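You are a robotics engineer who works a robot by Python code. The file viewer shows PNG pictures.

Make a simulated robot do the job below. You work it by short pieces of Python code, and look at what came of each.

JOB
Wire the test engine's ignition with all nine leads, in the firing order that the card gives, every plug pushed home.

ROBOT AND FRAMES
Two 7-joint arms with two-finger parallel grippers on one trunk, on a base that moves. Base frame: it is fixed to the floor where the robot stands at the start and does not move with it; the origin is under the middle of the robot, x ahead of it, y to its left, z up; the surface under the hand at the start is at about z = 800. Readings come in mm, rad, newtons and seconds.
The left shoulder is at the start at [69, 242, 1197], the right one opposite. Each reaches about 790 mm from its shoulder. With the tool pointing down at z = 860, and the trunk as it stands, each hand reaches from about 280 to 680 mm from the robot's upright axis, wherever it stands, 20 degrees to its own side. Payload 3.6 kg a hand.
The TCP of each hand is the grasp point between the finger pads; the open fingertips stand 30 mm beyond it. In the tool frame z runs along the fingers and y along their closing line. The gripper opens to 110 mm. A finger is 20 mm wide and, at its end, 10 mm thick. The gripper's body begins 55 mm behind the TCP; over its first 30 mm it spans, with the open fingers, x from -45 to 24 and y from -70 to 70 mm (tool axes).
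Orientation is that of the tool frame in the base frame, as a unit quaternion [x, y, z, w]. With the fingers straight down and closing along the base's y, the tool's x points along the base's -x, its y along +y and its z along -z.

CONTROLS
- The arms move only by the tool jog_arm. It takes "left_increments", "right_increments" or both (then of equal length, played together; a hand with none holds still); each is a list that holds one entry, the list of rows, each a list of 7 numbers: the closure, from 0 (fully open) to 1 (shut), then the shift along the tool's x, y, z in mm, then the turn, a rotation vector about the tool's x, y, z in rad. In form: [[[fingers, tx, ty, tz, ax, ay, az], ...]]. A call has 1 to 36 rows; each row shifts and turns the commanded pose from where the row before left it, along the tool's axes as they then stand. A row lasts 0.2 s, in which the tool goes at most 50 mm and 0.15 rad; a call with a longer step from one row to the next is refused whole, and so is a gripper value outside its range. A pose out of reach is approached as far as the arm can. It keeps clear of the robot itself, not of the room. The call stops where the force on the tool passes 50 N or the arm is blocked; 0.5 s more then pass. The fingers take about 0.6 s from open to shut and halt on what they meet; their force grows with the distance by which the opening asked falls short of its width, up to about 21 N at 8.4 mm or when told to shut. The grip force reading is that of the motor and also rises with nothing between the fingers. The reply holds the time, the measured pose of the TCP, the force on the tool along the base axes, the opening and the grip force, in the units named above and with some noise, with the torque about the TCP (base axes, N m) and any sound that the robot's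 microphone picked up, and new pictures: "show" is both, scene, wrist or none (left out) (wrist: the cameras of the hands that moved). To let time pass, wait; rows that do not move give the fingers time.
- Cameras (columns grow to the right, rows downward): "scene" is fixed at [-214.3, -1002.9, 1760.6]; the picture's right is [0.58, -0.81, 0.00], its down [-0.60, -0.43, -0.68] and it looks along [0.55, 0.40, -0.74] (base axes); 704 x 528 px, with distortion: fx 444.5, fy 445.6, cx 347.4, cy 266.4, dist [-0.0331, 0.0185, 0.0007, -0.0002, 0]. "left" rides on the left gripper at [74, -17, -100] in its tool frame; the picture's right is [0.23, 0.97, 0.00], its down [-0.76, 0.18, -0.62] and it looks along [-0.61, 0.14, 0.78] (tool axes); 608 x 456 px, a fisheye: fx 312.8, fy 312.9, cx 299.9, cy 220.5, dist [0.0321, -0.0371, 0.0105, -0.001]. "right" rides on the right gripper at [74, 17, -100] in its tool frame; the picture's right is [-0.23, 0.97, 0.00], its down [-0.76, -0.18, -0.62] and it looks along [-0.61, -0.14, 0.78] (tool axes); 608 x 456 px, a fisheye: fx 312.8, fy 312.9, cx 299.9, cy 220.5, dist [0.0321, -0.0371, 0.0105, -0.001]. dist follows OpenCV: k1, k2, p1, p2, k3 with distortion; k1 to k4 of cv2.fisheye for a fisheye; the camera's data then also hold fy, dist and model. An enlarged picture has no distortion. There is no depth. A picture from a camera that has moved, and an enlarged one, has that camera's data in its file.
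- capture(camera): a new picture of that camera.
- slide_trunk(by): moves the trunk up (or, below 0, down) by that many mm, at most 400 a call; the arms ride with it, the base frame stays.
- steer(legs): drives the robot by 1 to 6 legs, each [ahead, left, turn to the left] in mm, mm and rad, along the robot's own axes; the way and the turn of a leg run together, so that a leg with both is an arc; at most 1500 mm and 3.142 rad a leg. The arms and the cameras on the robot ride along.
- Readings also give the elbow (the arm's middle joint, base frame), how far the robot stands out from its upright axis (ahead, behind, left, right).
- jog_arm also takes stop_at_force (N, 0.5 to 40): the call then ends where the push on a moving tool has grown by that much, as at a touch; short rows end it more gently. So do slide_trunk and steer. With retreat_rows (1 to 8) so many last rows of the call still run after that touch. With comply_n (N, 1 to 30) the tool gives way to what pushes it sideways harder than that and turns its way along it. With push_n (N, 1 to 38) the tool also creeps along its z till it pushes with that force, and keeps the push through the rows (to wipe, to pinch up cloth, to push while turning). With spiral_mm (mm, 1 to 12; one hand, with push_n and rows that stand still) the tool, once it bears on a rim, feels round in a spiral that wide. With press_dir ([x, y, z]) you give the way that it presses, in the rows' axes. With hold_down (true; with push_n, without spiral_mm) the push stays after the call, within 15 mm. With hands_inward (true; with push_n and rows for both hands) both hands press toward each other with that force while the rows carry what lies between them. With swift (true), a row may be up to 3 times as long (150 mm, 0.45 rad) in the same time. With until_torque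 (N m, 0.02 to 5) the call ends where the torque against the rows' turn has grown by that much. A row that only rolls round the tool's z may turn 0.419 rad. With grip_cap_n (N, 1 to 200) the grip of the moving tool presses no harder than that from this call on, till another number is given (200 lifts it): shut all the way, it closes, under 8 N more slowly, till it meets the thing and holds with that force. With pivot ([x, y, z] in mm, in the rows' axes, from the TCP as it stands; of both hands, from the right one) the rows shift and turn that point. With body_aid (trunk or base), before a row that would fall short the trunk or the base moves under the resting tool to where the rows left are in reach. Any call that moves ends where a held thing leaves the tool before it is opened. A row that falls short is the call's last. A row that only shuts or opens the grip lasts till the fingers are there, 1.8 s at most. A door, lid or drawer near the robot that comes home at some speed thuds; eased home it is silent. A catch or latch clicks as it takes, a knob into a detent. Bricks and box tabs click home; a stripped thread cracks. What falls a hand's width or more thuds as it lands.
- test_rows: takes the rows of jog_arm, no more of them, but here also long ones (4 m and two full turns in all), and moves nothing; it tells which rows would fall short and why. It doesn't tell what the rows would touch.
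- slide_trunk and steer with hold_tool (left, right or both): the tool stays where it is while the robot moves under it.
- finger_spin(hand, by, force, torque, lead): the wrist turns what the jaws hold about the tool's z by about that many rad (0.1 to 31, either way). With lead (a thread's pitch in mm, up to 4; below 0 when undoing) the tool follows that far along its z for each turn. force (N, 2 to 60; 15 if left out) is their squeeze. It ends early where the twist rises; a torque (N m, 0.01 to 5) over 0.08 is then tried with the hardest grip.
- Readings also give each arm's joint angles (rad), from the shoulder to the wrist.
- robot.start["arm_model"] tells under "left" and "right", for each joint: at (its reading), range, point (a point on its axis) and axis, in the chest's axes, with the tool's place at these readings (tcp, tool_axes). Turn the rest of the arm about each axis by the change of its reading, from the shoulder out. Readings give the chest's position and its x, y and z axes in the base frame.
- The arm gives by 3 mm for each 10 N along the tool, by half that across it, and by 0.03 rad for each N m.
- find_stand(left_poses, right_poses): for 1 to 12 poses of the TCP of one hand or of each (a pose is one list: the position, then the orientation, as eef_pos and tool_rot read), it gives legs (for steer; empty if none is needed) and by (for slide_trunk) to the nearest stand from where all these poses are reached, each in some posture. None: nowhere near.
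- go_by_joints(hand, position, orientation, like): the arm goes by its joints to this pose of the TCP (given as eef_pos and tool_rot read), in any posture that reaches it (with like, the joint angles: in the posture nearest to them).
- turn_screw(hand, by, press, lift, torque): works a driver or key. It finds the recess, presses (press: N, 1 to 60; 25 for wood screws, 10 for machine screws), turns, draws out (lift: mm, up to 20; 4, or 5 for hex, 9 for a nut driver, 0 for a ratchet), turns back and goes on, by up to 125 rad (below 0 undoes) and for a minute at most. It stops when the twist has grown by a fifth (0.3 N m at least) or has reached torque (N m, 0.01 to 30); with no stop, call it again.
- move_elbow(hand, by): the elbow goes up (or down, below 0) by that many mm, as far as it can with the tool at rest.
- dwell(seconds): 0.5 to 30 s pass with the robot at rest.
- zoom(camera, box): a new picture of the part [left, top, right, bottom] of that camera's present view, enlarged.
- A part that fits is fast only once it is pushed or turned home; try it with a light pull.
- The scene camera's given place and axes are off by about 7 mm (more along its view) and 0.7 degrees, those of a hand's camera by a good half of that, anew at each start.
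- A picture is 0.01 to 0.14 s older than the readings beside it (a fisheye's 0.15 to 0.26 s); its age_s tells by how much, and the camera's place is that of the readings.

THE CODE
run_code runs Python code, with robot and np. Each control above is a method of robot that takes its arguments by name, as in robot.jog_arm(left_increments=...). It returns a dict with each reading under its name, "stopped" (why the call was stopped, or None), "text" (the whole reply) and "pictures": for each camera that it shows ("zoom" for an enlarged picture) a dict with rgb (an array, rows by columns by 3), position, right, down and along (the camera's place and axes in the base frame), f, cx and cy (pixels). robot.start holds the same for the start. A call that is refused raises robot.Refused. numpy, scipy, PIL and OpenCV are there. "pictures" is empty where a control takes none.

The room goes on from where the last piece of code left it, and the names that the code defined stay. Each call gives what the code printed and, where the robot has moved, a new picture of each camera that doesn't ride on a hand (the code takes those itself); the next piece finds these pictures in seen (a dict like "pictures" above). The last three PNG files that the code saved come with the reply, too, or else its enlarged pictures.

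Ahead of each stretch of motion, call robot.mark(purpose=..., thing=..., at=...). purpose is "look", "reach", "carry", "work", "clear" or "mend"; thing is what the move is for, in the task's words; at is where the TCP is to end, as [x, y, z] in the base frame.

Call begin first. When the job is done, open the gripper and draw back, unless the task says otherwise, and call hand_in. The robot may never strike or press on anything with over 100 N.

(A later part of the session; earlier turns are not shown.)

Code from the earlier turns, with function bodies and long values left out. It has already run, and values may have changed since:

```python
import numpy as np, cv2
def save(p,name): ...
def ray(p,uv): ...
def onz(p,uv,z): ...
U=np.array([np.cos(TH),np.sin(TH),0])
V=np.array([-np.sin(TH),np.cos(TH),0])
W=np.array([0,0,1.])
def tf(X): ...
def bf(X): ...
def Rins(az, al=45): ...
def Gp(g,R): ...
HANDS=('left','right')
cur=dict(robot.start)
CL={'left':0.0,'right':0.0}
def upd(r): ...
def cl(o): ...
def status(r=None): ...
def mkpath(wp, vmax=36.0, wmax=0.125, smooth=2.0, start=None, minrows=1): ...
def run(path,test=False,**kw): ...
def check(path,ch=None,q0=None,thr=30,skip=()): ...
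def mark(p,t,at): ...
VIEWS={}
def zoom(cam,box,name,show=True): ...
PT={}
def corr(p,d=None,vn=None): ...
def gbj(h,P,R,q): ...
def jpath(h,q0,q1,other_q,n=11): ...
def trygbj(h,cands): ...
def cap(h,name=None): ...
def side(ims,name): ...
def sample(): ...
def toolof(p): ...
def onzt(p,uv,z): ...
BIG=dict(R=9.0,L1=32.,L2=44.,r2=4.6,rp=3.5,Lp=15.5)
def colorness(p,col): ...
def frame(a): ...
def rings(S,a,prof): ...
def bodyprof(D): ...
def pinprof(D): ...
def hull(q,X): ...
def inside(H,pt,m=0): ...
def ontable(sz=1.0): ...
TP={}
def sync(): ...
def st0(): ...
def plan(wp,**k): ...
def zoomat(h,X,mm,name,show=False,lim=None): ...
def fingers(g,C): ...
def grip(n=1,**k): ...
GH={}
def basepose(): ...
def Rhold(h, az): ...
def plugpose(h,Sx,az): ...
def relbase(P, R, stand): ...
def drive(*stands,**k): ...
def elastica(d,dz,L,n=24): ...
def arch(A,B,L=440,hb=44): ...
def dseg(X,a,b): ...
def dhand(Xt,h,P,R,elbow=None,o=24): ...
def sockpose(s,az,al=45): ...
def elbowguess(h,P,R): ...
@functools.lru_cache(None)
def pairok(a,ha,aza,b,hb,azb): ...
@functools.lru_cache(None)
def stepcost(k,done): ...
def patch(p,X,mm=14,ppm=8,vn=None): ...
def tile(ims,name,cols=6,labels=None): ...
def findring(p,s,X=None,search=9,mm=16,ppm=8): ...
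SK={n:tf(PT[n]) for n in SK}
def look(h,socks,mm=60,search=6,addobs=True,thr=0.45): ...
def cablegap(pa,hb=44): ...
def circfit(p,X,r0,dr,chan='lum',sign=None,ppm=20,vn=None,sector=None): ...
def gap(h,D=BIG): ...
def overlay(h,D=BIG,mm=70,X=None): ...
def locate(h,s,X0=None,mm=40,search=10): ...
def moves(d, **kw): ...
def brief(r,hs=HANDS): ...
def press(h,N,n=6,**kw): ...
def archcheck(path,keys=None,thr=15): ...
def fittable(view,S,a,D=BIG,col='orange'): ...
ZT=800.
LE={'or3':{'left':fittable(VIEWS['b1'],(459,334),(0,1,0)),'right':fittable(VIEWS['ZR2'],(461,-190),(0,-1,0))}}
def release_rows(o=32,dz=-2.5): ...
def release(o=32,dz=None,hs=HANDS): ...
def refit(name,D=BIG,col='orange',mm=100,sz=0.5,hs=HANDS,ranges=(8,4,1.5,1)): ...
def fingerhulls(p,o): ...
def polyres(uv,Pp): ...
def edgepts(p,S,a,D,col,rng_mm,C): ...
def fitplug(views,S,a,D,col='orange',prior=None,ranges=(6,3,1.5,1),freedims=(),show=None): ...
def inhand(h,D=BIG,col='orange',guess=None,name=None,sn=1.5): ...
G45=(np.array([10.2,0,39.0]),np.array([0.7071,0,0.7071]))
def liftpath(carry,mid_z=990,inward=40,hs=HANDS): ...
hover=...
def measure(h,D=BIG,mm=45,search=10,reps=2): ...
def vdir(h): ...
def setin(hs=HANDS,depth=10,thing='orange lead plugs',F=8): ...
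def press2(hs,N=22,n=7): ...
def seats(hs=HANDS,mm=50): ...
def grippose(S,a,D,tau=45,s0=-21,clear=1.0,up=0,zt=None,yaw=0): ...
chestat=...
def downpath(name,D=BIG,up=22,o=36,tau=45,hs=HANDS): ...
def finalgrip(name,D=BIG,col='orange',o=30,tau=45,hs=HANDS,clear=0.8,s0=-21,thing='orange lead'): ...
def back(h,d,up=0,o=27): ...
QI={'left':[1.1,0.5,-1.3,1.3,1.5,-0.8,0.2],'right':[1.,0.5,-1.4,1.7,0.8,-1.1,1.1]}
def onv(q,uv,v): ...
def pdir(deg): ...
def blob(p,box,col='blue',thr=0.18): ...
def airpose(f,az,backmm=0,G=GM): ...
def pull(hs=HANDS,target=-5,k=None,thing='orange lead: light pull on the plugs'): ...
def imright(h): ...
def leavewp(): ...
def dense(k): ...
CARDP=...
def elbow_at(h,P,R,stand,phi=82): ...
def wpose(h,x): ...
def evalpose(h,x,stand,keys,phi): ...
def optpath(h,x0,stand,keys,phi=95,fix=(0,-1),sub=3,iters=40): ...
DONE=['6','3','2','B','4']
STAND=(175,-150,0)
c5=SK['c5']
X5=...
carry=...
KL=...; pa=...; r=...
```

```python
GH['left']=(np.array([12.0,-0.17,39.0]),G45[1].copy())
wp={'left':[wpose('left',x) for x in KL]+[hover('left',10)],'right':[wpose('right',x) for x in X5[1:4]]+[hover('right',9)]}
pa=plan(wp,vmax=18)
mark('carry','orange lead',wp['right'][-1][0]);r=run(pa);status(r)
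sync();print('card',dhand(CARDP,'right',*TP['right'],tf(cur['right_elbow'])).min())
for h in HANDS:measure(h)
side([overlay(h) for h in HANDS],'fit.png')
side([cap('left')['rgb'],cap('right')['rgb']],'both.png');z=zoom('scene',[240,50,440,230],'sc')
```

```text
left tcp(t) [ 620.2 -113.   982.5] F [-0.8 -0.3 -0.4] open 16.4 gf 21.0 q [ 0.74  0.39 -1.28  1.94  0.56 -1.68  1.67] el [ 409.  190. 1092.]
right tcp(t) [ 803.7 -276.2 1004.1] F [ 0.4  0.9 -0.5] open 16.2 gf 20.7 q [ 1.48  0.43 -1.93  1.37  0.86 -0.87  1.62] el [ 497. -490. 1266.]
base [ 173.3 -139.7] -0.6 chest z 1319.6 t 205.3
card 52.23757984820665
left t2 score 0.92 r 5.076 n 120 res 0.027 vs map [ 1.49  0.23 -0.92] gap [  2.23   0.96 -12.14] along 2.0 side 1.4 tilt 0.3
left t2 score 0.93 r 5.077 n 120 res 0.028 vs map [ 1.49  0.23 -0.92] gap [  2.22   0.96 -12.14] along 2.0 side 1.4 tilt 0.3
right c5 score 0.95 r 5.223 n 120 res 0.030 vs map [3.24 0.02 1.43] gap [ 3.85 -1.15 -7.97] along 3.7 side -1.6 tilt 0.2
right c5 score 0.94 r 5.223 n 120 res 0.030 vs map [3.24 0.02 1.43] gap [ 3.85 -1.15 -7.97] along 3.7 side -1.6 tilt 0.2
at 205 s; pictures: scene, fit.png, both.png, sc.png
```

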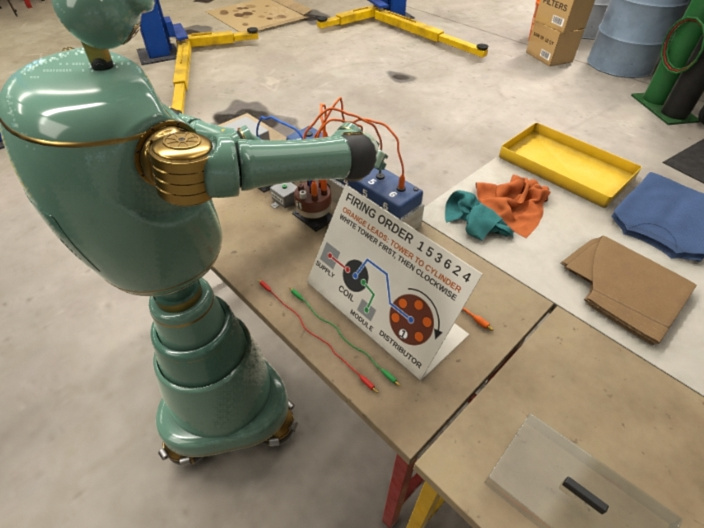

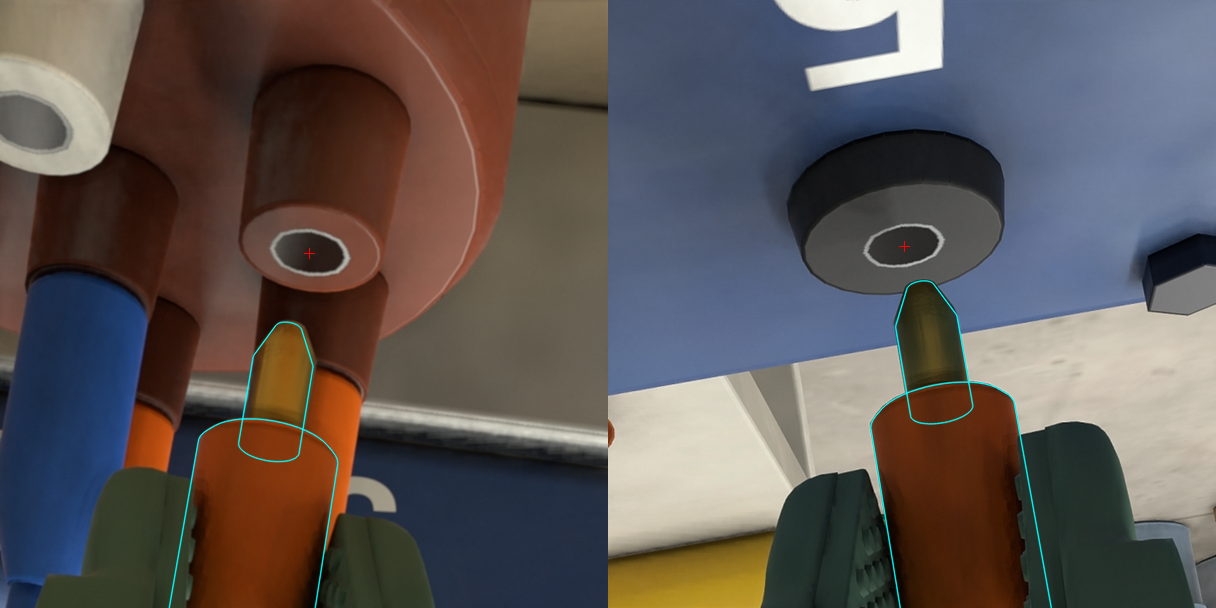

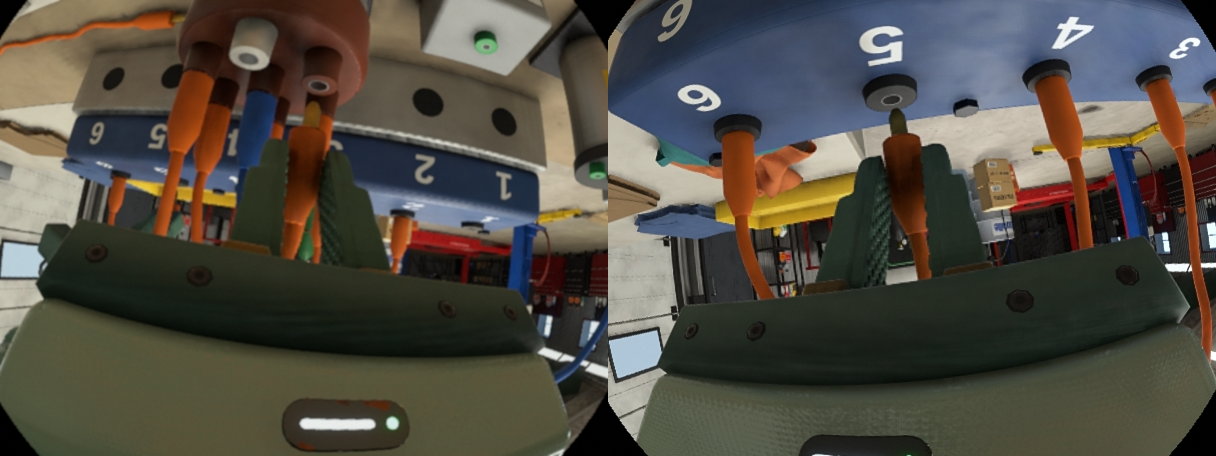

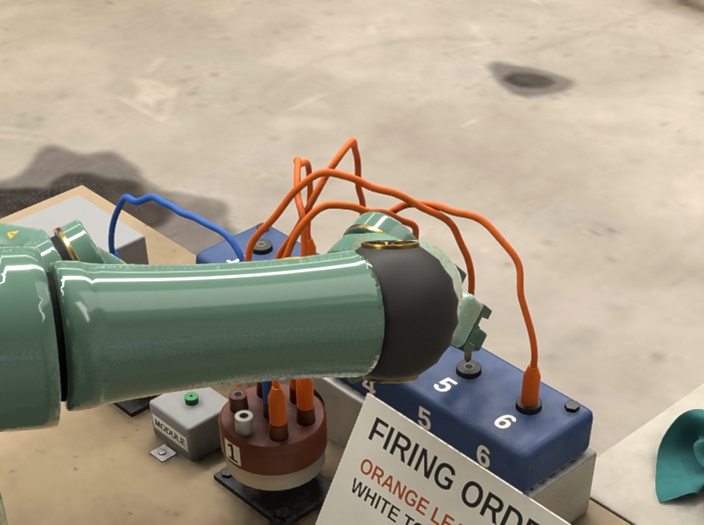

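```python
BIAS={'left':1.7,'right':1.9}
r=setin(F=10)
if not r['stopped']:
    r=press2(HANDS)
    if r['text'].count('snap')==2:r=pull(k={'left':2.2,'right':1.8})
seats()
```

```text
stopped: None
  left tcp [ 619.4 -111.8  962.8] F [-0.9 -0.3  5.5] meanF None M [-0.11, -0.02, 0.0] open 16.4
  right tcp [ 805.6 -277.5  990.1] F [-1.9  0.7  2.7] meanF None M [0.04, -0.01, 0.07] open 16.2
  > left joints allow a turn about the tool's z of: [5.76, -2.094]
  > right joints allow a turn about the tool's z of: [2.793, -5.061]
   left along force -0.8 side -0.4
   right along force -1.8 side 0.9
stopped: None
  left tcp [ 619.5 -111.5  957.4] F [-1.5  2.4 20.7] meanF [-1.5  0.7 14.3] M [-0.09, -0.22, 0.04] open 16.4
  right tcp [ 805.4 -278.1  981.6] F [-2.2 -0.2 20.8] meanF [-1.8  0.3 12.4] M [-0.01, -0.24, 0.01] open 16.2
  > left joints allow a turn about the tool's z of: [5.76, -2.269]
  > right joints allow a turn about the tool's z of: [2.793, -5.061]
  > heard: snap, snap
stopped: None
  left tcp [ 619.9 -111.9  956.6] F [-2.6 -0.2 -0.9] meanF [-2.5  0.9 -0.2] M [0.04, 0.04, -0.02] open 16.4
  right tcp [ 807.1 -277.9  981.9] F [-1.6  1.7 -4.1] meanF [-1.2  2.2 -4.3] M [0.1, 0.07, 0.11] open 16.2
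  > left joints allow a turn about the tool's z of: [5.76, -2.094]
  > right joints allow a turn about the tool's z of: [2.793, -5.061]
{'left': 1.85, 'right': 1.74}
stopped: None
  left tcp [ 620.1 -111.8  956.7] F [-2.3 -1.  -7.1] meanF [-1.9 -1.8 -6.6] M [-0.03, 0.14, -0.03] open 16.4
  right tcp [ 807.2 -278.   982. ] F [-2.8  2.  -2.9] meanF [-2.4  2.3 -3.4] M [0.06, 0.09, 0.09] open 16.2
  > left joints allow a turn about the tool's z of: [5.76, -2.094]
rise {'left': -0.7, 'right': 0.4}
at 211 s; pictures: scene, seat.png
```

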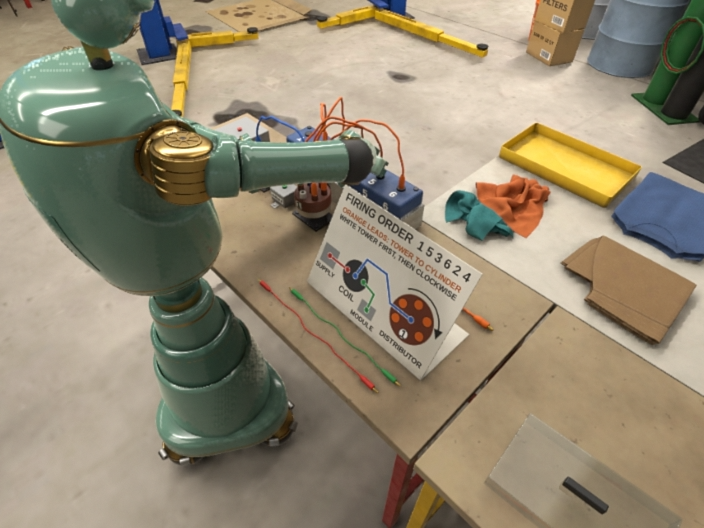

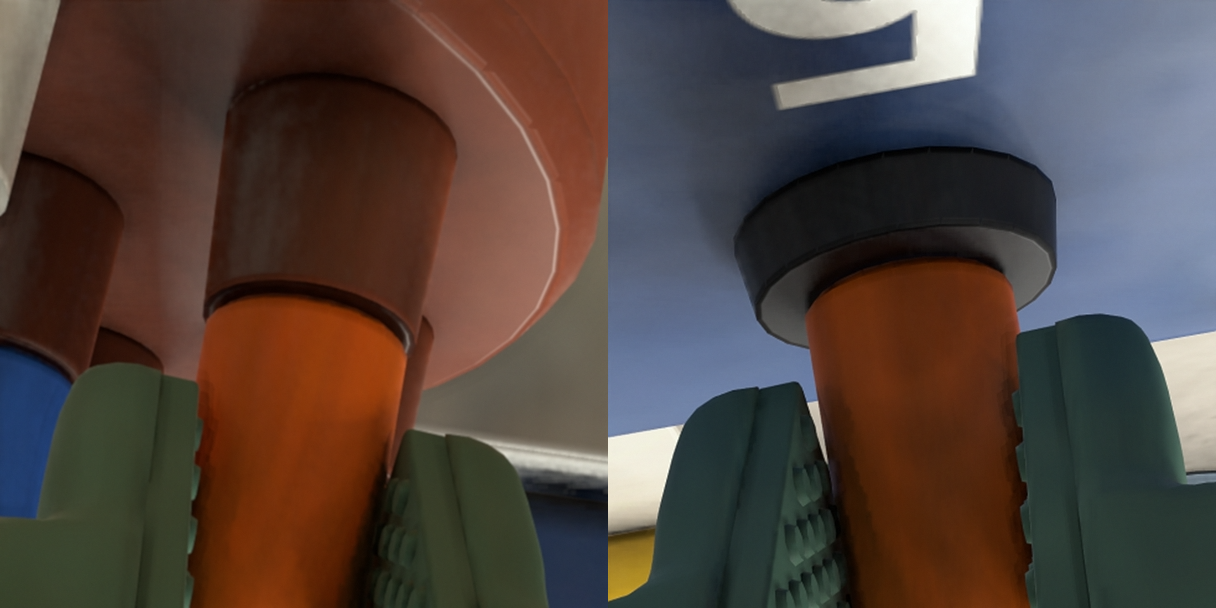

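```python
DONE=['6','3','2','B','4','5']
f=fitplug([VIEWS['right_end']],bf([693,-793,808.9]),-V,BIG,'orange',prior=ontable(0.1));print(tf(f['S']),tf(f['a']),f['n'],f['rms'])
LE['or6']={'right':f};NEXT=(172,-505,0)
X5o=optpath('right',[[600,-250,1060,-20,0],[675,-250,1015,-12,0],[730,-262,985,-10,0],[775,-272,962,-8,0],[800,-278,953,-7,0]],(173,-140,0),['6','4','5'],phi=98,iters=25)
def temppose(f,al=28,az=-70,up=0,s0=-17,zt=None,clear=1.0):
    R=Rins(az,al);c=f['S']+f['a']*s0;c[2]=(ZT if zt is None else zt)+clear+up
    return c-R@np.array([10,0,30.]),R
fin={'right':[(*temppose(f),cl(36))],'left':[(*Gp([520,-290,1130],Rins(60,30)),cl(40))]}
print(check(fin,ch=chestat(NEXT),q0={'left':QI['left'],'right':[1.0,0.6,-1.5,1.2,1.6,-0.9,0.2]},thr=90))
```

```text
[ 693.34 -791.94  808.87] [-0.03 -1.    0.  ] 145 0.54
[ 600. -250. 1060.  -20.    0.] card 74 obs 141 {'6': 120, '4': 61, '5': 107}
[ 625. -254. 1057.  -18.    0.] card 56 obs 135 {'6': 99, '4': 49, '5': 96}
[ 650. -257. 1053.  -17.    0.] card 44 obs 132 {'6': 81, '4': 49, '5': 89}
[ 675. -260. 1046.  -15.    0.] card 38 obs 113 {'6': 67, '4': 51, '5': 79}
[ 700. -264. 1039.  -14.    0.] card 45 obs 92 {'6': 62, '4': 30, '5': 58}
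[ 725. -268. 1024.  -12.    0.] card 50 obs 68 {'6': 46, '4': 18, '5': 36}
[ 750. -271. 1009.  -10.    0.] card 47 obs 49 {'6': 16, '4': 24, '5': 24}
[ 775. -274.  981.   -9.    0.] card 41 obs 21 {'6': 10, '4': 35, '5': 29}
[ 800. -278.  953.   -7.    0.] card 27 obs -7 {'6': 20, '4': 56, '5': 9}
check 0 {('right', 'finger', 'table'): (1.0, 0), ('right', 'body', 'table'): (69.5, 0), ('right', 'cam', 'table'): (68.8, 0), ('right', 'body', 'card'): (75.2, 0), ('right', 'wrist', 'card'): (61.3, 0), ('right', 'arm', 'card'): (48.8, 0), 'hands': (453.5, 0)}
{'left': array([ 1.36,  1.38, -1.31,  2.44,  1.9 , -1.28,  0.36]), 'right': array([ 0.9 ,  0.64, -1.32,  0.92,  2.01, -0.97, -0.98])}
at 211 s; pictures: none, as the robot has not moved
```

```python
mark('clear','orange lead',wpose('right',X5o[0])[0]);r=release(26);brief(r)
sync()
pre={'right':relbase(*Gp([560,-800,1160],Rins(-55,30)),NEXT),'left':relbase(*Gp([540,-280,1130],Rins(60,30)),NEXT)}
wp={'left':[back('left',30,0,26),(*wpose('left',[585,-95,990,18,0]),cl(26)),(*wpose('left',KL[1]),cl(28)),(*wpose('left',KL[0]),cl(30)),(0.6*wpose('left',KL[0])[0]+0.4*pre['left'][0],Rins(45,40),cl(34)),(*pre['left'],cl(40))],
    'right':[(*wpose('right',[800,-277,960,-7,0]),cl(26)),(*wpose('right',[750,-269,1000,-10,0]),cl(26)),(*wpose('right',X5o[2]),cl(26)),(*wpose('right',X5o[1]),cl(28)),(*wpose('right',[600,-280,1125,-25,0]),cl(32)),(*pre['right'],cl(38))]}
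pa=plan(wp,vmax=[14,22,26,32,36,36]);q=check(pa,thr=60);archcheck({h:pa[h][4:] for h in HANDS},keys=DONE,thr=30);t=run(pa,test=True)
if 'every row' in t['text']:
    r=run(pa);status(r);z=zoom('scene',[240,70,440,230],'sc6')
```

```text
stopped: None
  left tcp [ 621.7 -110.9  956.8] F [ 0.2  0.1 -0.1] meanF None M [0.03, 0.0, -0.01] open 26.1
  right tcp [ 807.8 -278.6  982.9] F [ 0.1 -0.7 -0.6] meanF None M [0.02, -0.02, -0.01] open 26.3
  > left joints allow a turn about the tool's z of: [5.76, -2.094]
  > right joints allow a turn about the tool's z of: [2.793, -5.061]
check 19 {('left', 'finger', 'dist'): (8.2, 0), ('right', 'finger', 'engine'): (9.3, 0), ('right', 'body', 'engine'): (59.5, 0), ('right', 'wrist', 'card'): (35.2, 3), ('right', 'arm', 'card'): (34.9, 0), 'hands': (103.4, 0), ('right', 'cam', 'card'): (52.1, 6), ('right', 'body', 'card'): (38.9, 10)}
arches {('left', '5'): (18.3, 0, [639.0, -116.0, 982.0]), ('right', '6'): (9.2, 1, [728.0, -202.0, 1109.0]), ('right', '5'): (21.7, 0, [825.0, -275.0, 982.0]), ('right', '4'): (18.6, 4, [684.0, -183.0, 1133.0])}
19 rows: every row is in reach
left tcp(t) [ 541.    90.2 1150.7] F [ 0.6  0.1 -0.2] open 39.7 gf 0.1 q [ 1.06  1.31 -0.95  2.34  1.95 -1.42  0.34] el [ 312.  396. 1279.]
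right tcp(t) [ 552.3 -448.6 1181.3] F [0.8 0.2 1.5] open 38.3 gf 0.0 q [ 2.    1.49 -1.87  2.21  2.14 -1.3   0.08] el [ 259. -693. 1333.]
base [ 173.3 -139.7] -0.6 chest z 1319.4 t 216.0
at 216 s; pictures: scene, sc6.png
```

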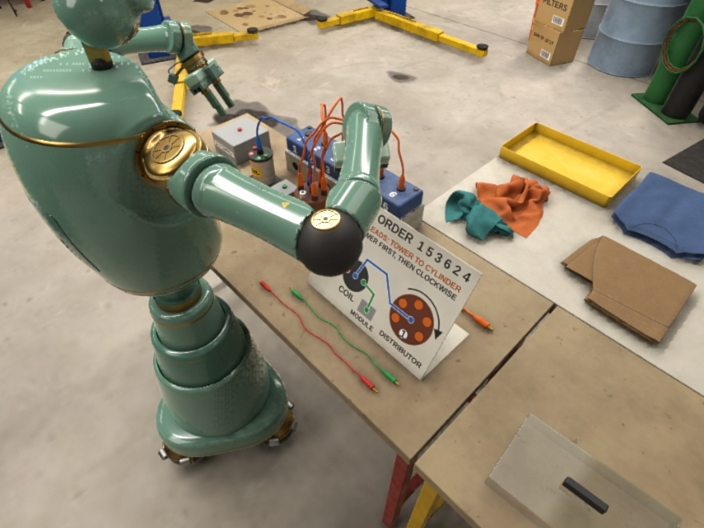

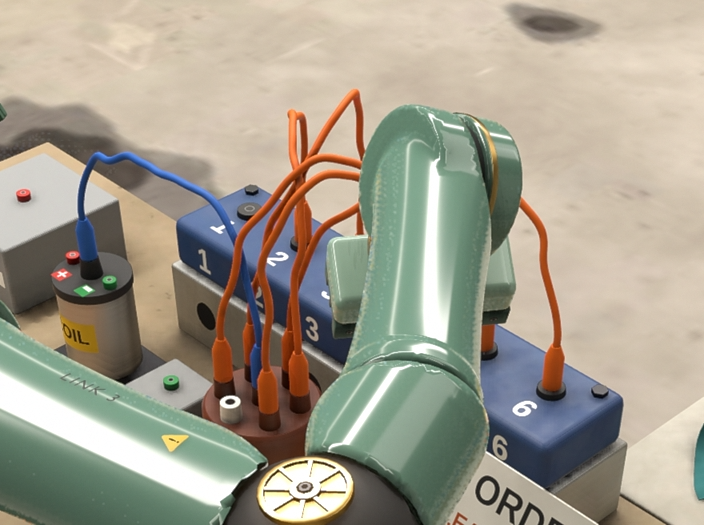

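```python
NEXT=(168,-495,0)
mark('reach','orange lead',temppose(f)[0]);r=drive(NEXT);status(r)
def shifted(PR,d,c):return (PR[0]+bf(d),PR[1],c)
wp={'right':[shifted(temppose(f,up=300),[-20,-60,0],cl(38)),shifted(temppose(f,up=110),[0,-20,0],cl(38)),(*temppose(f,up=25),cl(38))]}
pa=plan(wp,vmax=[36,34,22]);q=check(pa,thr=90);print(q);t=run(pa,test=True)
save(cap('right'),'r.png')
```

```text
left tcp(t) [ 533.9 -269.7 1150.4] F [ 0.1 -0.1 -0.3] open 39.7 gf 0.0 q [ 1.06  1.31 -0.95  2.34  1.95 -1.42  0.34] el [ 305.   37. 1278.]
right tcp(t) [ 546.9 -808.4 1180.8] F [-0.2 -0.  -0.3] open 38.3 gf 0.1 q [ 2.    1.49 -1.87  2.21  2.14 -1.3   0.08] el [  251. -1053.  1330.]
base [ 164.5 -501.4] -0.5 chest z 1320.0 t 218.9
check 16 {'hands': (445.6, 0), ('right', 'finger', 'card'): (52.8, 8), ('right', 'body', 'card'): (18.0, 10), ('right', 'wrist', 'card'): (51.4, 14), ('right', 'arm', 'card'): (48.3, 16), ('right', 'finger', 'table'): (26.0, 16)}
{'left': array([ 1.06,  1.3 , -0.96,  2.34,  1.95, -1.41,  0.34]), 'right': array([ 1.17,  0.67, -1.82,  0.97,  2.36, -0.81, -1.09])}
16 rows: every row is in reach
at 219 s; pictures: scene, r.png
```

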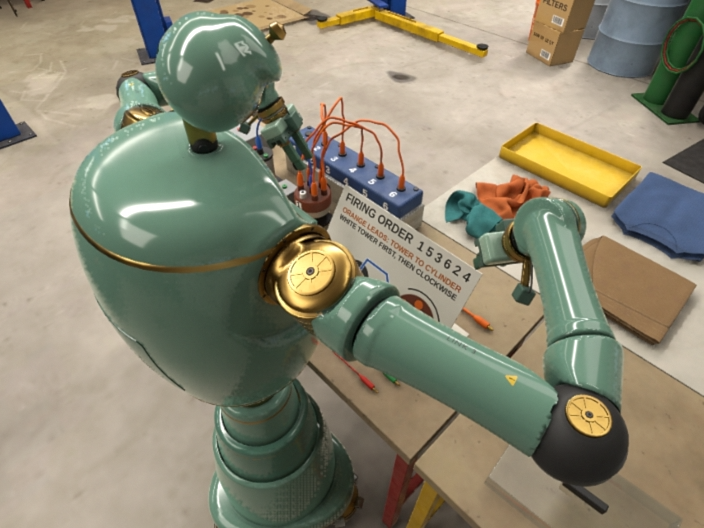

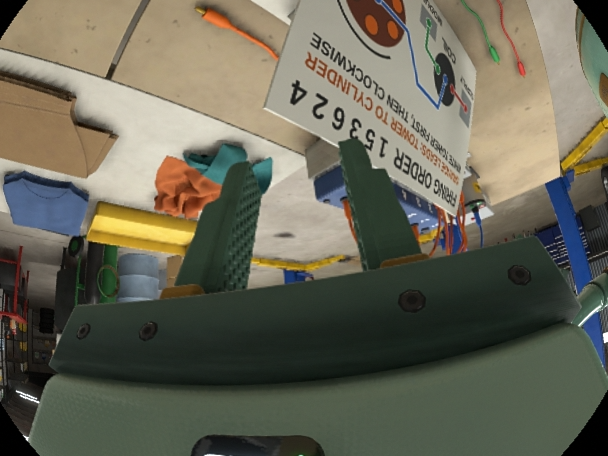

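```python
wp={'right':[shifted(temppose(f,up=310),[-25,-85,0],cl(38)),shifted(temppose(f,up=130),[0,-55,0],cl(38)),shifted(temppose(f,up=60),[0,-10,0],cl(38)),(*temppose(f,up=25),cl(38))]}
pa=plan(wp,vmax=[36,34,26,18]);q=check(pa,thr=90);t=run(pa,test=True)
if 'every row' in t['text']:
    mark('reach','orange lead',wp['right'][-1][0]);r=run(pa);status(r)
    side(refit('or6',hs=('right',),mm=80,sz=2),'fit.png')
```

```text
check 17 {'hands': (445.6, 0), ('right', 'finger', 'card'): (69.3, 7), ('right', 'body', 'card'): (34.9, 12), ('right', 'wrist', 'card'): (52.2, 15), ('right', 'finger', 'table'): (26.0, 17), ('right', 'arm', 'card'): (48.2, 17)}
17 rows: every row is in reach
left tcp(t) [ 533.9 -270.  1150.4] F [0.3 0.3 0.3] open 39.7 gf 0.1 q [ 1.06  1.31 -0.95  2.34  1.95 -1.41  0.34] el [ 304.   35. 1278.]
right tcp(t) [ 692.3 -779.   858.2] F [ 0.7 -0.4  0.6] open 38.3 gf 0.0 q [ 1.16  0.67 -1.8   0.98  2.34 -0.81 -1.06] el [ 433. -915. 1196.]
base [ 164.6 -501.1] -0.5 chest z 1320.4 t 222.8
right plug [ 695.67 -794.76  807.97] [-0.02 -1.    0.  ] 138 0.17 change [ 2.32 -2.81 -0.9 ]
at 223 s; pictures: scene, fit.png
```

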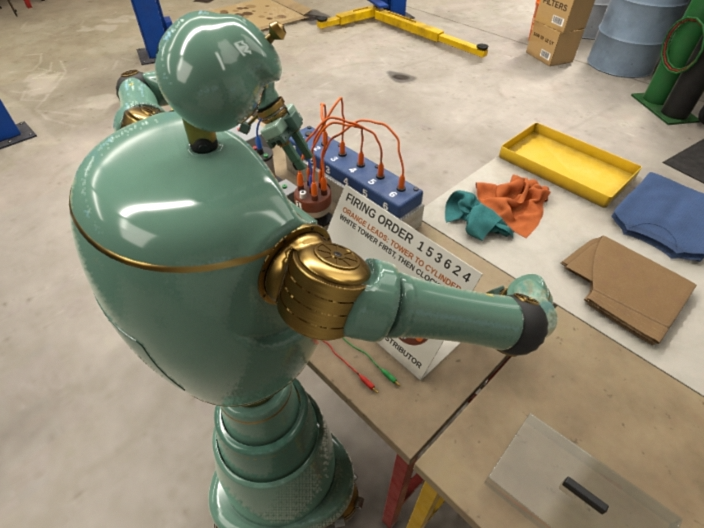

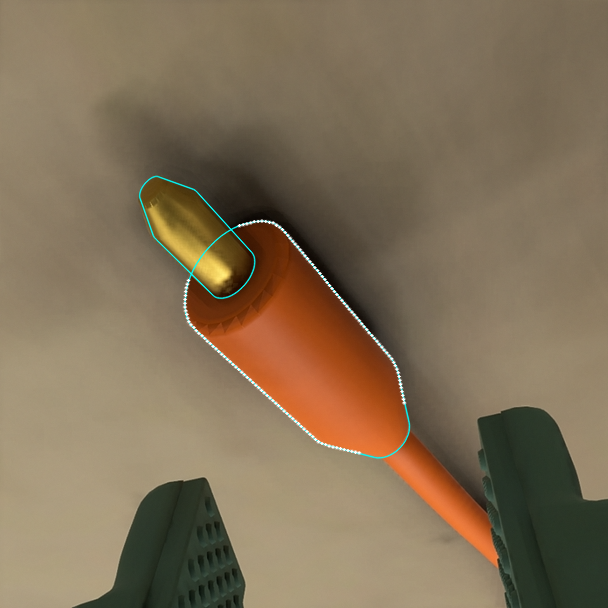

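```python
f=LE['or6']['right'];z=VIEWS['t_or6_right_%d'%int(cur['clock'])]
P,R=temppose(f,s0=-13,zt=f['S'][2]-BIG['R'],clear=1.3)
pa=mkpath({'right':[(P,R,cl(35))]},start={'right':(*toolof(z),CL['right'])},vmax=8,smooth=1);print(tf(P-toolof(z)[0]))
mark('reach','orange lead',P);r=run(pa,stop_at_force=4);brief(r,['right'])
r=grip(right=1);brief(r,['right'])
a_=np.array([np.cos(np.radians(28)),0,-np.sin(np.radians(28))])
GH['right']=((R.T@(f['S']-P))*[1,0,1],a_);print(GH['right'])
p=cap('right');P,R=toolof(p);z=zoomat('right',P+R@(GH['right'][0]-10*a_),75,'ihr');P,R=toolof(z)
g=fitplug([z],P+R@GH['right'][0],R@a_,BIG,prior=lambda S,A,DD:[(R.T@(S-P)-GH['right'][0])/3,(R.T@A-a_)/0.03],ranges=(5,3,1.5,1));print(R.T@(g['S']-P),R.T@g['a'],g['n'],g['rms']);side(g['ims'],'fit.png')
sync();P,R=TP['right']
wp={'right':[(P+45*W-8*V,R),Gp([690,-845,950],Rins(-70,32)),Gp([650,-925,1120],Rins(-62,50)),Gp([570,-1000,1255],Rins(-52,70)),Gp([415,-1030,1270],Rins(-66,72)),Gp([345,-975,1270],Rins(-86,72))]}
pa=plan(wp,vmax=[20,28,28,26,24,22],wmax=0.09,smooth=4);q=check(pa,thr=90);print(q);t=run(pa,test=True)
```

```text
[  2.59  -7.09 -25.9 ]
stopped: None
  right tcp [ 695.  -786.4  831. ] F [-0.1 -0.  -0.7] meanF None M [0.04, 0.01, 0.0] open 35.7
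  > right joints allow a turn about the tool's z of: [4.363, -1.92]
stopped: None
  right tcp [ 695.2 -786.8  831.1] F [ 0.5 -0.6  2.2] meanF [-0.3  0.   1. ] M [0.02, -0.02, 0.04] open 16.3
  > right joints allow a turn about the tool's z of: [4.363, -1.92]
(array([17.31, -0.  , 17.54]), array([ 0.88,  0.  , -0.47]))
[15.47 -0.15 17.59] [ 0.88 -0.01 -0.48] 66 0.34
check 35 {('right', 'finger', 'table'): (-1.2, 0), ('right', 'body', 'table'): (66.9, 0), ('right', 'cam', 'table'): (65.9, 0), ('right', 'body', 'card'): (45.6, 6), ('right', 'wrist', 'card'): (66.0, 3), ('right', 'arm', 'card'): (51.8, 0), 'hands': (463.5, 0), ('right', 'IK', ''): (np.float64(-306.43162891668464), 35)}
{'left': array([ 1.05,  1.3 , -0.96,  2.34,  1.94, -1.41,  0.34]), 'right': array([ 1.72,  1.45, -1.91,  0.05,  2.84, -2.84, -1.63])}
35 rows: right hand would fall short: row 25, 26, 27, 28, 29, 30, 31, 32, 33, 34 (row 25: joint 5 at its end (1 is at the shoulder); short by 20.0 mm and 0.035 rad; another posture of the arm reaches the last pose; with body_aid the robot looks for a place from which the rows are in reach)
at 225 s; pictures: scene, fit.png
```

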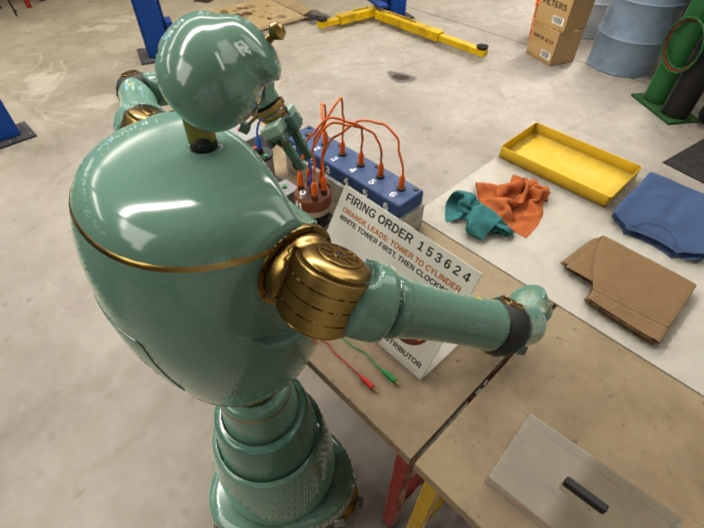

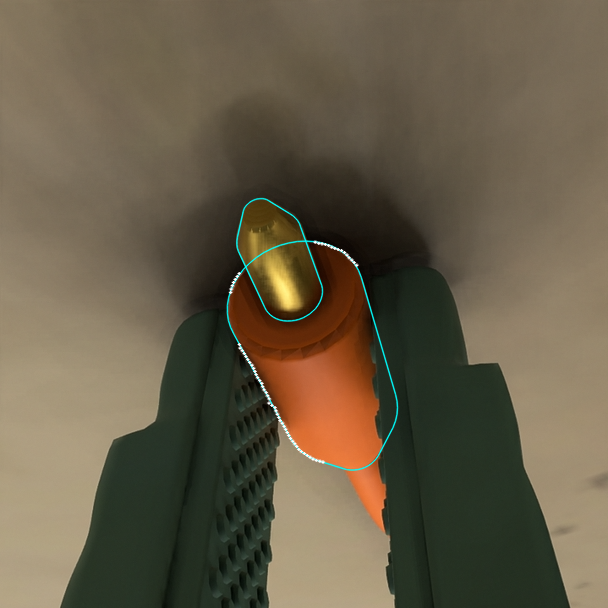

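```python
GH['right']=(np.array([16.0,-0.1,17.6]),a_)
def exitpath(al,az,zz):
    ex=lambda a:np.array([np.cos(np.radians(a)),-np.sin(np.radians(a))])*190
    def hp(B,a,z):return [B[0]-ex(a)[0],B[1]-ex(a)[1],z]
    return {'right':[(TP['right'][0]+45*W-8*V,TP['right'][1]),Gp([690,-845,950],Rins(-70,32)),Gp([650,-925,1120],Rins(-62,0.5*(32+al))),Gp(hp([690,-850],az,zz-15),Rins(az,al)),Gp(hp([520,-870],az,zz),Rins(az,al)),Gp(hp([410,-820],az,zz),Rins(az,al))]}
for al,az,zz in[(60,-45,1280),(50,-50,1290),(45,-55,1295),(55,-35,1285),(38,-55,1305)]:
    wp=exitpath(al,az,zz);pa=plan(wp,vmax=[20,28,28,26,24,22],wmax=0.09,smooth=4);print(al,az);q=check(pa,thr=50);print(q['right']);t=run(pa,test=True)
```

```text
60 -45
check 37 {('right', 'finger', 'table'): (-1.2, 0), 'hands': (463.5, 0), ('right', 'body', 'card'): (45.8, 6), ('right', 'IK', ''): (np.float64(-71.04918544130852), 37)}
[ 2.48  2.51 -1.24  2.09  2.84 -2.18  0.1 ]
37 rows: right hand would fall short: row 28, 29, 30, 31, 32, 33, 34, 35, 36 (row 28: joint 5 at its end (1 is at the shoulder); short by 6.0 mm and 0.0 rad; another posture of the arm reaches the last pose; with body_aid the robot looks for a place from which the rows are in reach)
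50 -50
check 38 {('right', 'finger', 'table'): (-1.2, 0), 'hands': (463.5, 0), ('right', 'body', 'card'): (45.6, 6), ('right', 'IK', ''): (np.float64(-46.28103497788923), 38)}
[ 2.25  2.47 -1.25  2.21  2.84 -2.23 -0.05]
38 rows: right hand would fall short: row 28, 29, 30, 31, 32, 33, 34, 35, 36 (row 28: joint 5 at its end (1 is at the shoulder); short by 13.0 mm and 0.0 rad; another posture of the arm reaches the last pose; with body_aid the robot looks for a place from which the rows are in reach)
45 -55
check 38 {('right', 'finger', 'table'): (-1.2, 0), 'hands': (463.5, 0), ('right', 'body', 'card'): (45.6, 6), ('right', 'IK', ''): (np.float64(-131.9850796365645), 38)}
[ 0.6   2.55 -1.19  1.95  2.84 -1.2  -1.81]
38 rows: right hand would fall short: row 27, 28, 29, 30, 31, 32, 33, 34, 35, 36 (row 27: joint 5 at its end (1 is at the shoulder); short by 17.0 mm and 0.0 rad; another posture of the arm reaches the last pose; with body_aid the robot looks for a place from which the rows are in reach)
55 -35
check 38 {('right', 'finger', 'table'): (-1.2, 0), 'hands': (463.5, 0), ('right', 'body', 'card'): (45.7, 6), ('right', 'IK', ''): (np.float64(-108.13489415480544), 38)}
[ 1.77  2.55 -1.02  2.2   2.84 -1.59 -0.27]
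38 rows: right hand would fall short: row 31, 32, 33, 34, 35, 36 (row 31: joint 5 at its end (1 is at the shoulder); short by 11.0 mm and 0.017 rad; another posture of the arm reaches the last pose; with body_aid the robot looks for a place from which the rows are in reach)
38 -55
check 38 {('right', 'finger', 'table'): (-1.2, 0), 'hands': (463.5, 0), ('right', 'body', 'card'): (45.7, 6), ('right', 'IK', ''): (np.float64(-110.86980624115473), 38)}
[ 2.8   2.12 -1.63  2.13  2.84 -2.75  0.57]
38 rows: right hand would fall short: row 27, 28, 29, 30, 31, 32, 33, 34, 35, 36 (row 27: joint 5 at its end (1 is at the shoulder); short by 12.0 mm and 0.017 rad; another posture of the arm reaches the last pose; with body_aid the robot looks for a place from which the rows are in reach)
at 225 s; pictures: scene
```

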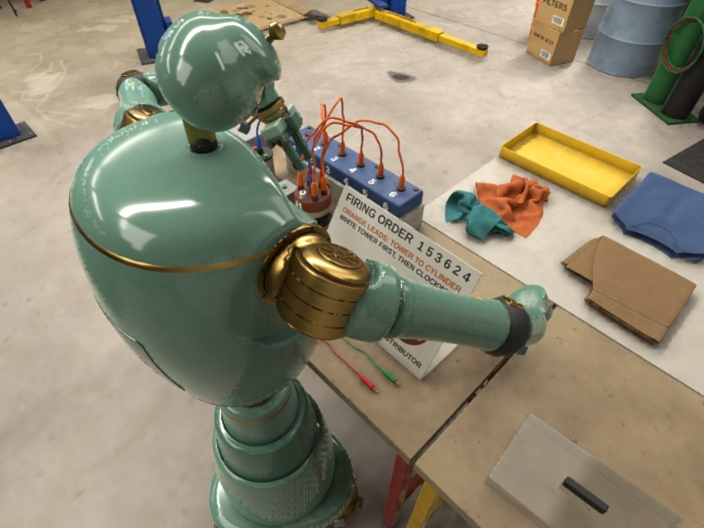

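```python
print('floor seen to',tf(onz(corr(p:=cap('scene')),(0,527),0)),tf(onz(corr(p),(0,400),0)),tf(onz(corr(p),(200,527),0)))
al,az,zz=58,-50,1285
ex=lambda a:np.array([np.cos(np.radians(a)),-np.sin(np.radians(a))])*190
def hp(B,a,z):return [B[0]-ex(a)[0],B[1]-ex(a)[1],z]
sync()
wp={'right':[(TP['right'][0]+45*W-8*V,TP['right'][1]),Gp([690,-845,950],Rins(-70,32)),Gp([650,-925,1120],Rins(-62,45)),Gp(hp([700,-845],az,zz-15),Rins(az,al)),Gp(hp([630,-860],az,zz),Rins(az,al))]}
pa=plan(wp,vmax=[20,28,28,26,20],wmax=0.09,smooth=4);q=check(pa,thr=50);print(q['right']);t=run(pa,test=True)
if 'every row' in t['text']:
    mark('carry','orange lead',wp['right'][-1][0]);r=run(pa);status(r);r=upd(robot.dwell(seconds=1.0))
    z=zoom('scene',[400,200,640,440],'sc');save(cap('right'),'r.png')
```

```text
floor seen to [-662.77  101.03    0.  ] [-520.35  624.39    0.  ] [-146.67 -388.1     0.  ]
check 28 {('right', 'finger', 'table'): (-1.2, 0), 'hands': (463.5, 0), ('right', 'body', 'card'): (45.7, 6)}
[ 2.32  1.89 -1.77  1.64  2.84 -1.82 -0.37]
28 rows: every row is in reach
left tcp(t) [ 533.6 -270.3 1150.5] F [ 0.9 -0.3  0.4] open 39.7 gf 0.1 q [ 1.07  1.31 -0.96  2.34  1.96 -1.41  0.34] el [ 306.   34. 1276.]
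right tcp(t) [  494.2 -1020.   1300.5] F [ 0.6 -0.4 -1.4] open 16.3 gf 20.9 q [ 2.15  1.88 -1.64  1.66  2.86 -1.77 -0.41] el [  144. -1050.  1285.]
base [ 164.6 -501.1] -0.5 chest z 1318.3 t 231.2
at 233 s; pictures: scene, sc.png, r.png
```

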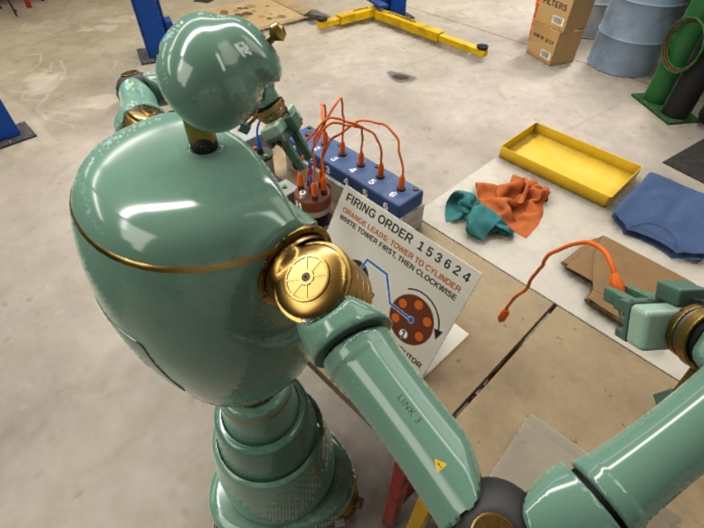

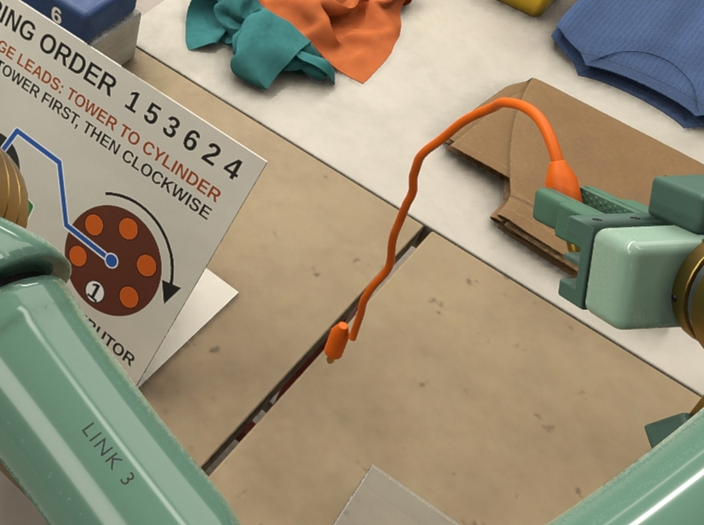

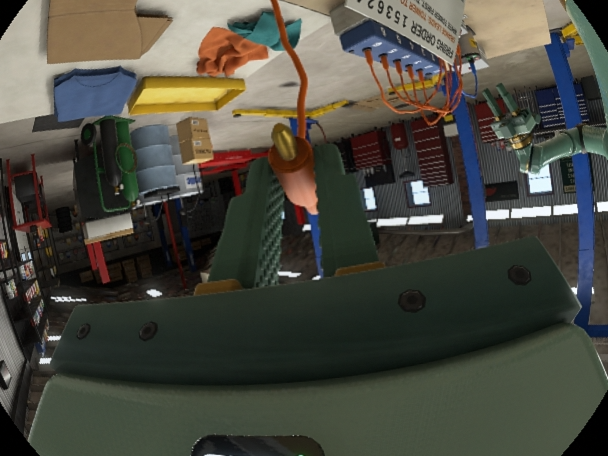

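```python
r=upd(robot.dwell(seconds=2.0))
z=zoom('scene',[470,270,560,340],'sc');z=zoom('scene',[400,200,640,440],'sc2')
```

```text
at 238 s; pictures: scene, sc.png, sc2.png
```

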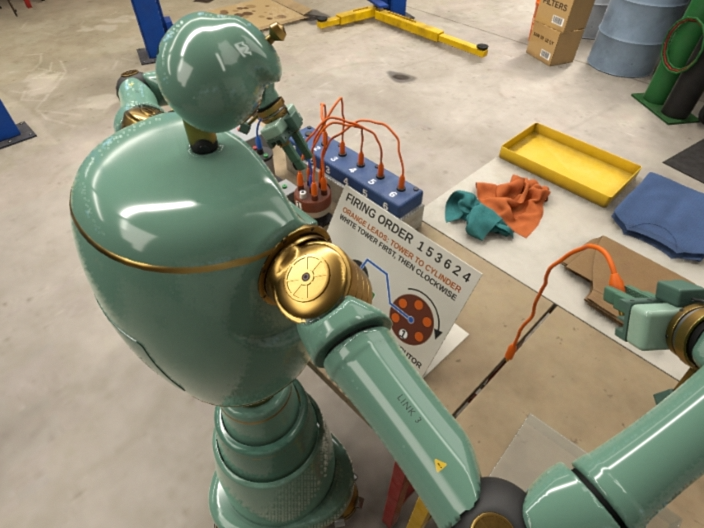

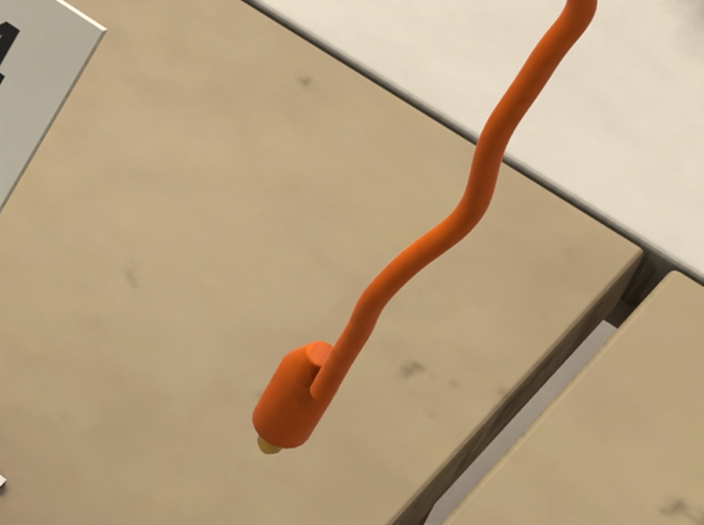

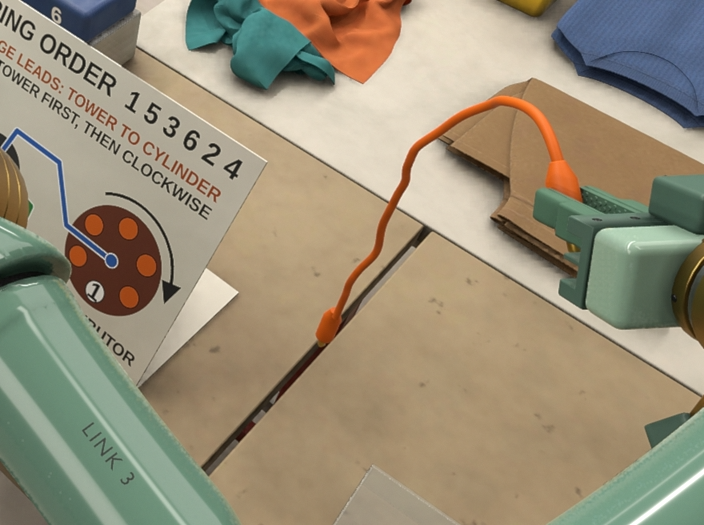

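```python
out=[]
for i in range(7):
    z=zoom('scene',[465,285,555,385],'sw',False);q=corr(z);uv=blob(z,(0,0,703,527),'orange',0.2);o,d=ray(q,uv)
    t=(900-o[2])/d[2];g=fitplug([z],o+t*d-16*W,-W,BIG,prior=lambda S,a,D:[(a@V)/0.3,(a@U)/0.3],ranges=(10,5,2,1));print(cur['clock'],tf(g['S']).round(0),tf(g['a']),g['n'],g['rms'])
    r=upd(robot.dwell(seconds=0.5))
```

```text
237.4 [ 649. -854.  890.] [ 0.04  0.05 -1.  ] 131 0.12
241.5 [ 634. -862.  887.] [ 0.01  0.03 -1.  ] 130 0.07
242.6 [ 631. -868.  885.] [-0.    0.01 -1.  ] 130 0.07
243.1 [ 631. -868.  885.] [-0.    0.01 -1.  ] 130 0.06
243.6 [ 631. -868.  885.] [-0.    0.01 -1.  ] 130 0.07
244.1 [ 630. -868.  885.] [-0.    0.01 -1.  ] 130 0.06
244.6 [ 631. -868.  885.] [-0.    0.01 -1.  ] 130 0.07
at 245 s; pictures: scene, 956_zoom.png, 958_zoom.png, 960_zoom.png
```

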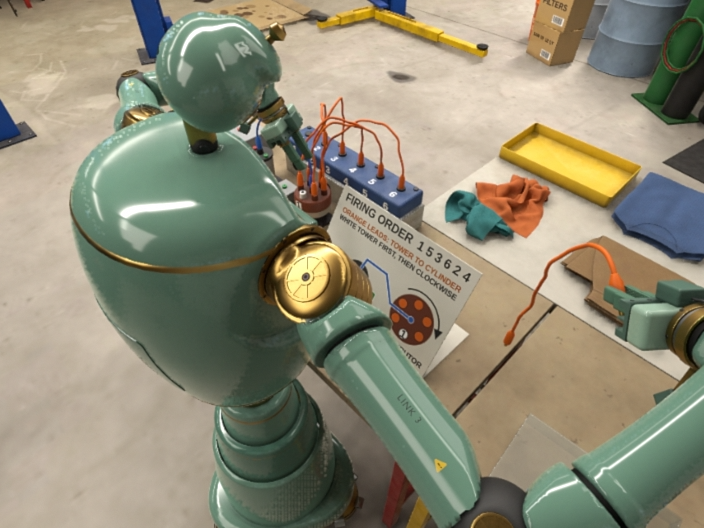

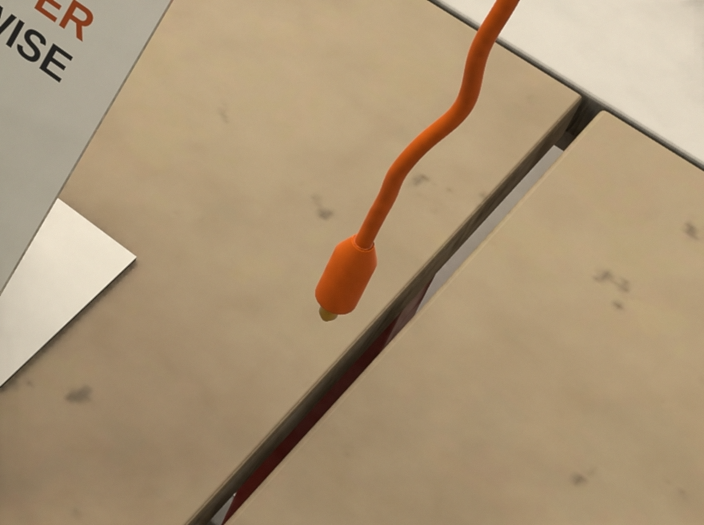

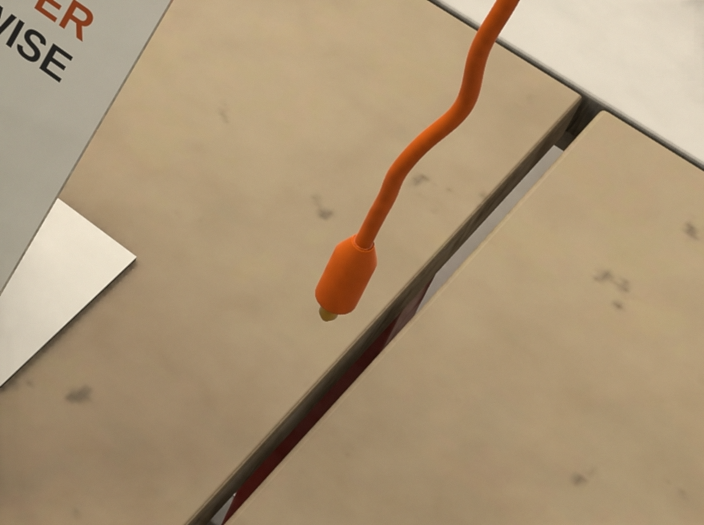

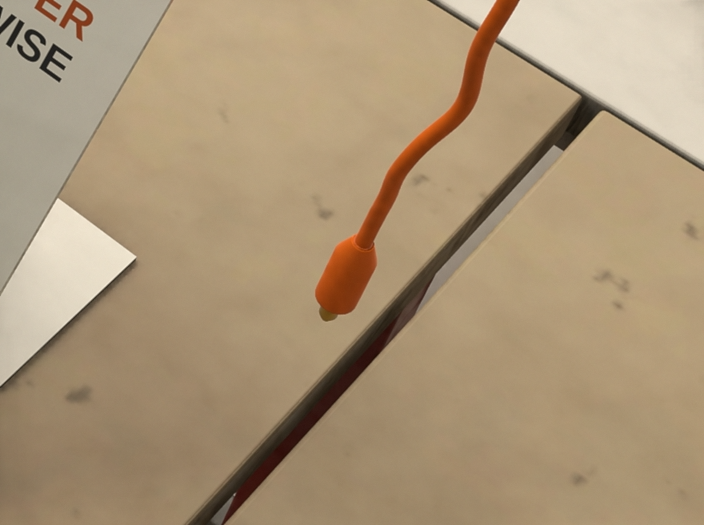

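```python
mark('carry','orange lead',bf([385,-170,831]))
r=drive((-62,-490,0),(-52,45,0));status(r)
sync()
def layp(v,z,al,az=-90,u=385):return Gp([u,v,z],Rins(az,al))
R_=Rins(-90,28);Pend=bf([385,-172,801.5])-R_@np.array([10,0,30.])
wp={'right':[Gp([350,-230,1275],Rins(-68,45)),layp(-10,1235,33,-88),layp(-20,1160,28),layp(-65,1050,28),layp(-125,930,28),(Pend+45*W+12*V,R_),(Pend+8*W,R_)],
    'left':[Gp([350,350,1140],Rins(65,25)),Gp([370,420,1130],Rins(80,10)),Gp([380,420,1120],Rins(90,0)),None,None,None,None]}
pa=plan(wp,vmax=[28,28,24,28,28,24,14],wmax=0.1,smooth=4);q=check(pa,thr=60);print(q);t=run(pa,test=True)
```

```text
left tcp(t) [ 318.3  259.1 1151.3] F [-0.9  0.1  0. ] open 39.7 gf 0.0 q [ 1.07  1.31 -0.96  2.34  1.96 -1.41  0.34] el [  89.  563. 1279.]
right tcp(t) [ 281.  -491.7 1300.1] F [-0.6  0.5 -0.1] open 16.3 gf 20.8 q [ 2.15  1.88 -1.64  1.65  2.87 -1.76 -0.42] el [ -72. -523. 1283.]
base [-48.2  24.4] -0.2 chest z 1319.0 t 250.3
check 40 {'hands': (383.9, 21), ('right', 'finger', 'table'): (9.5, 40)}
{'left': array([ 1.23,  1.2 , -1.03,  1.81,  2.26, -2.21, -0.22]), 'right': array([ 1.19,  0.71, -1.95,  1.35,  2.13, -0.69, -1.08])}
40 rows: every row is in reach
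at 251 s; pictures: scene
```

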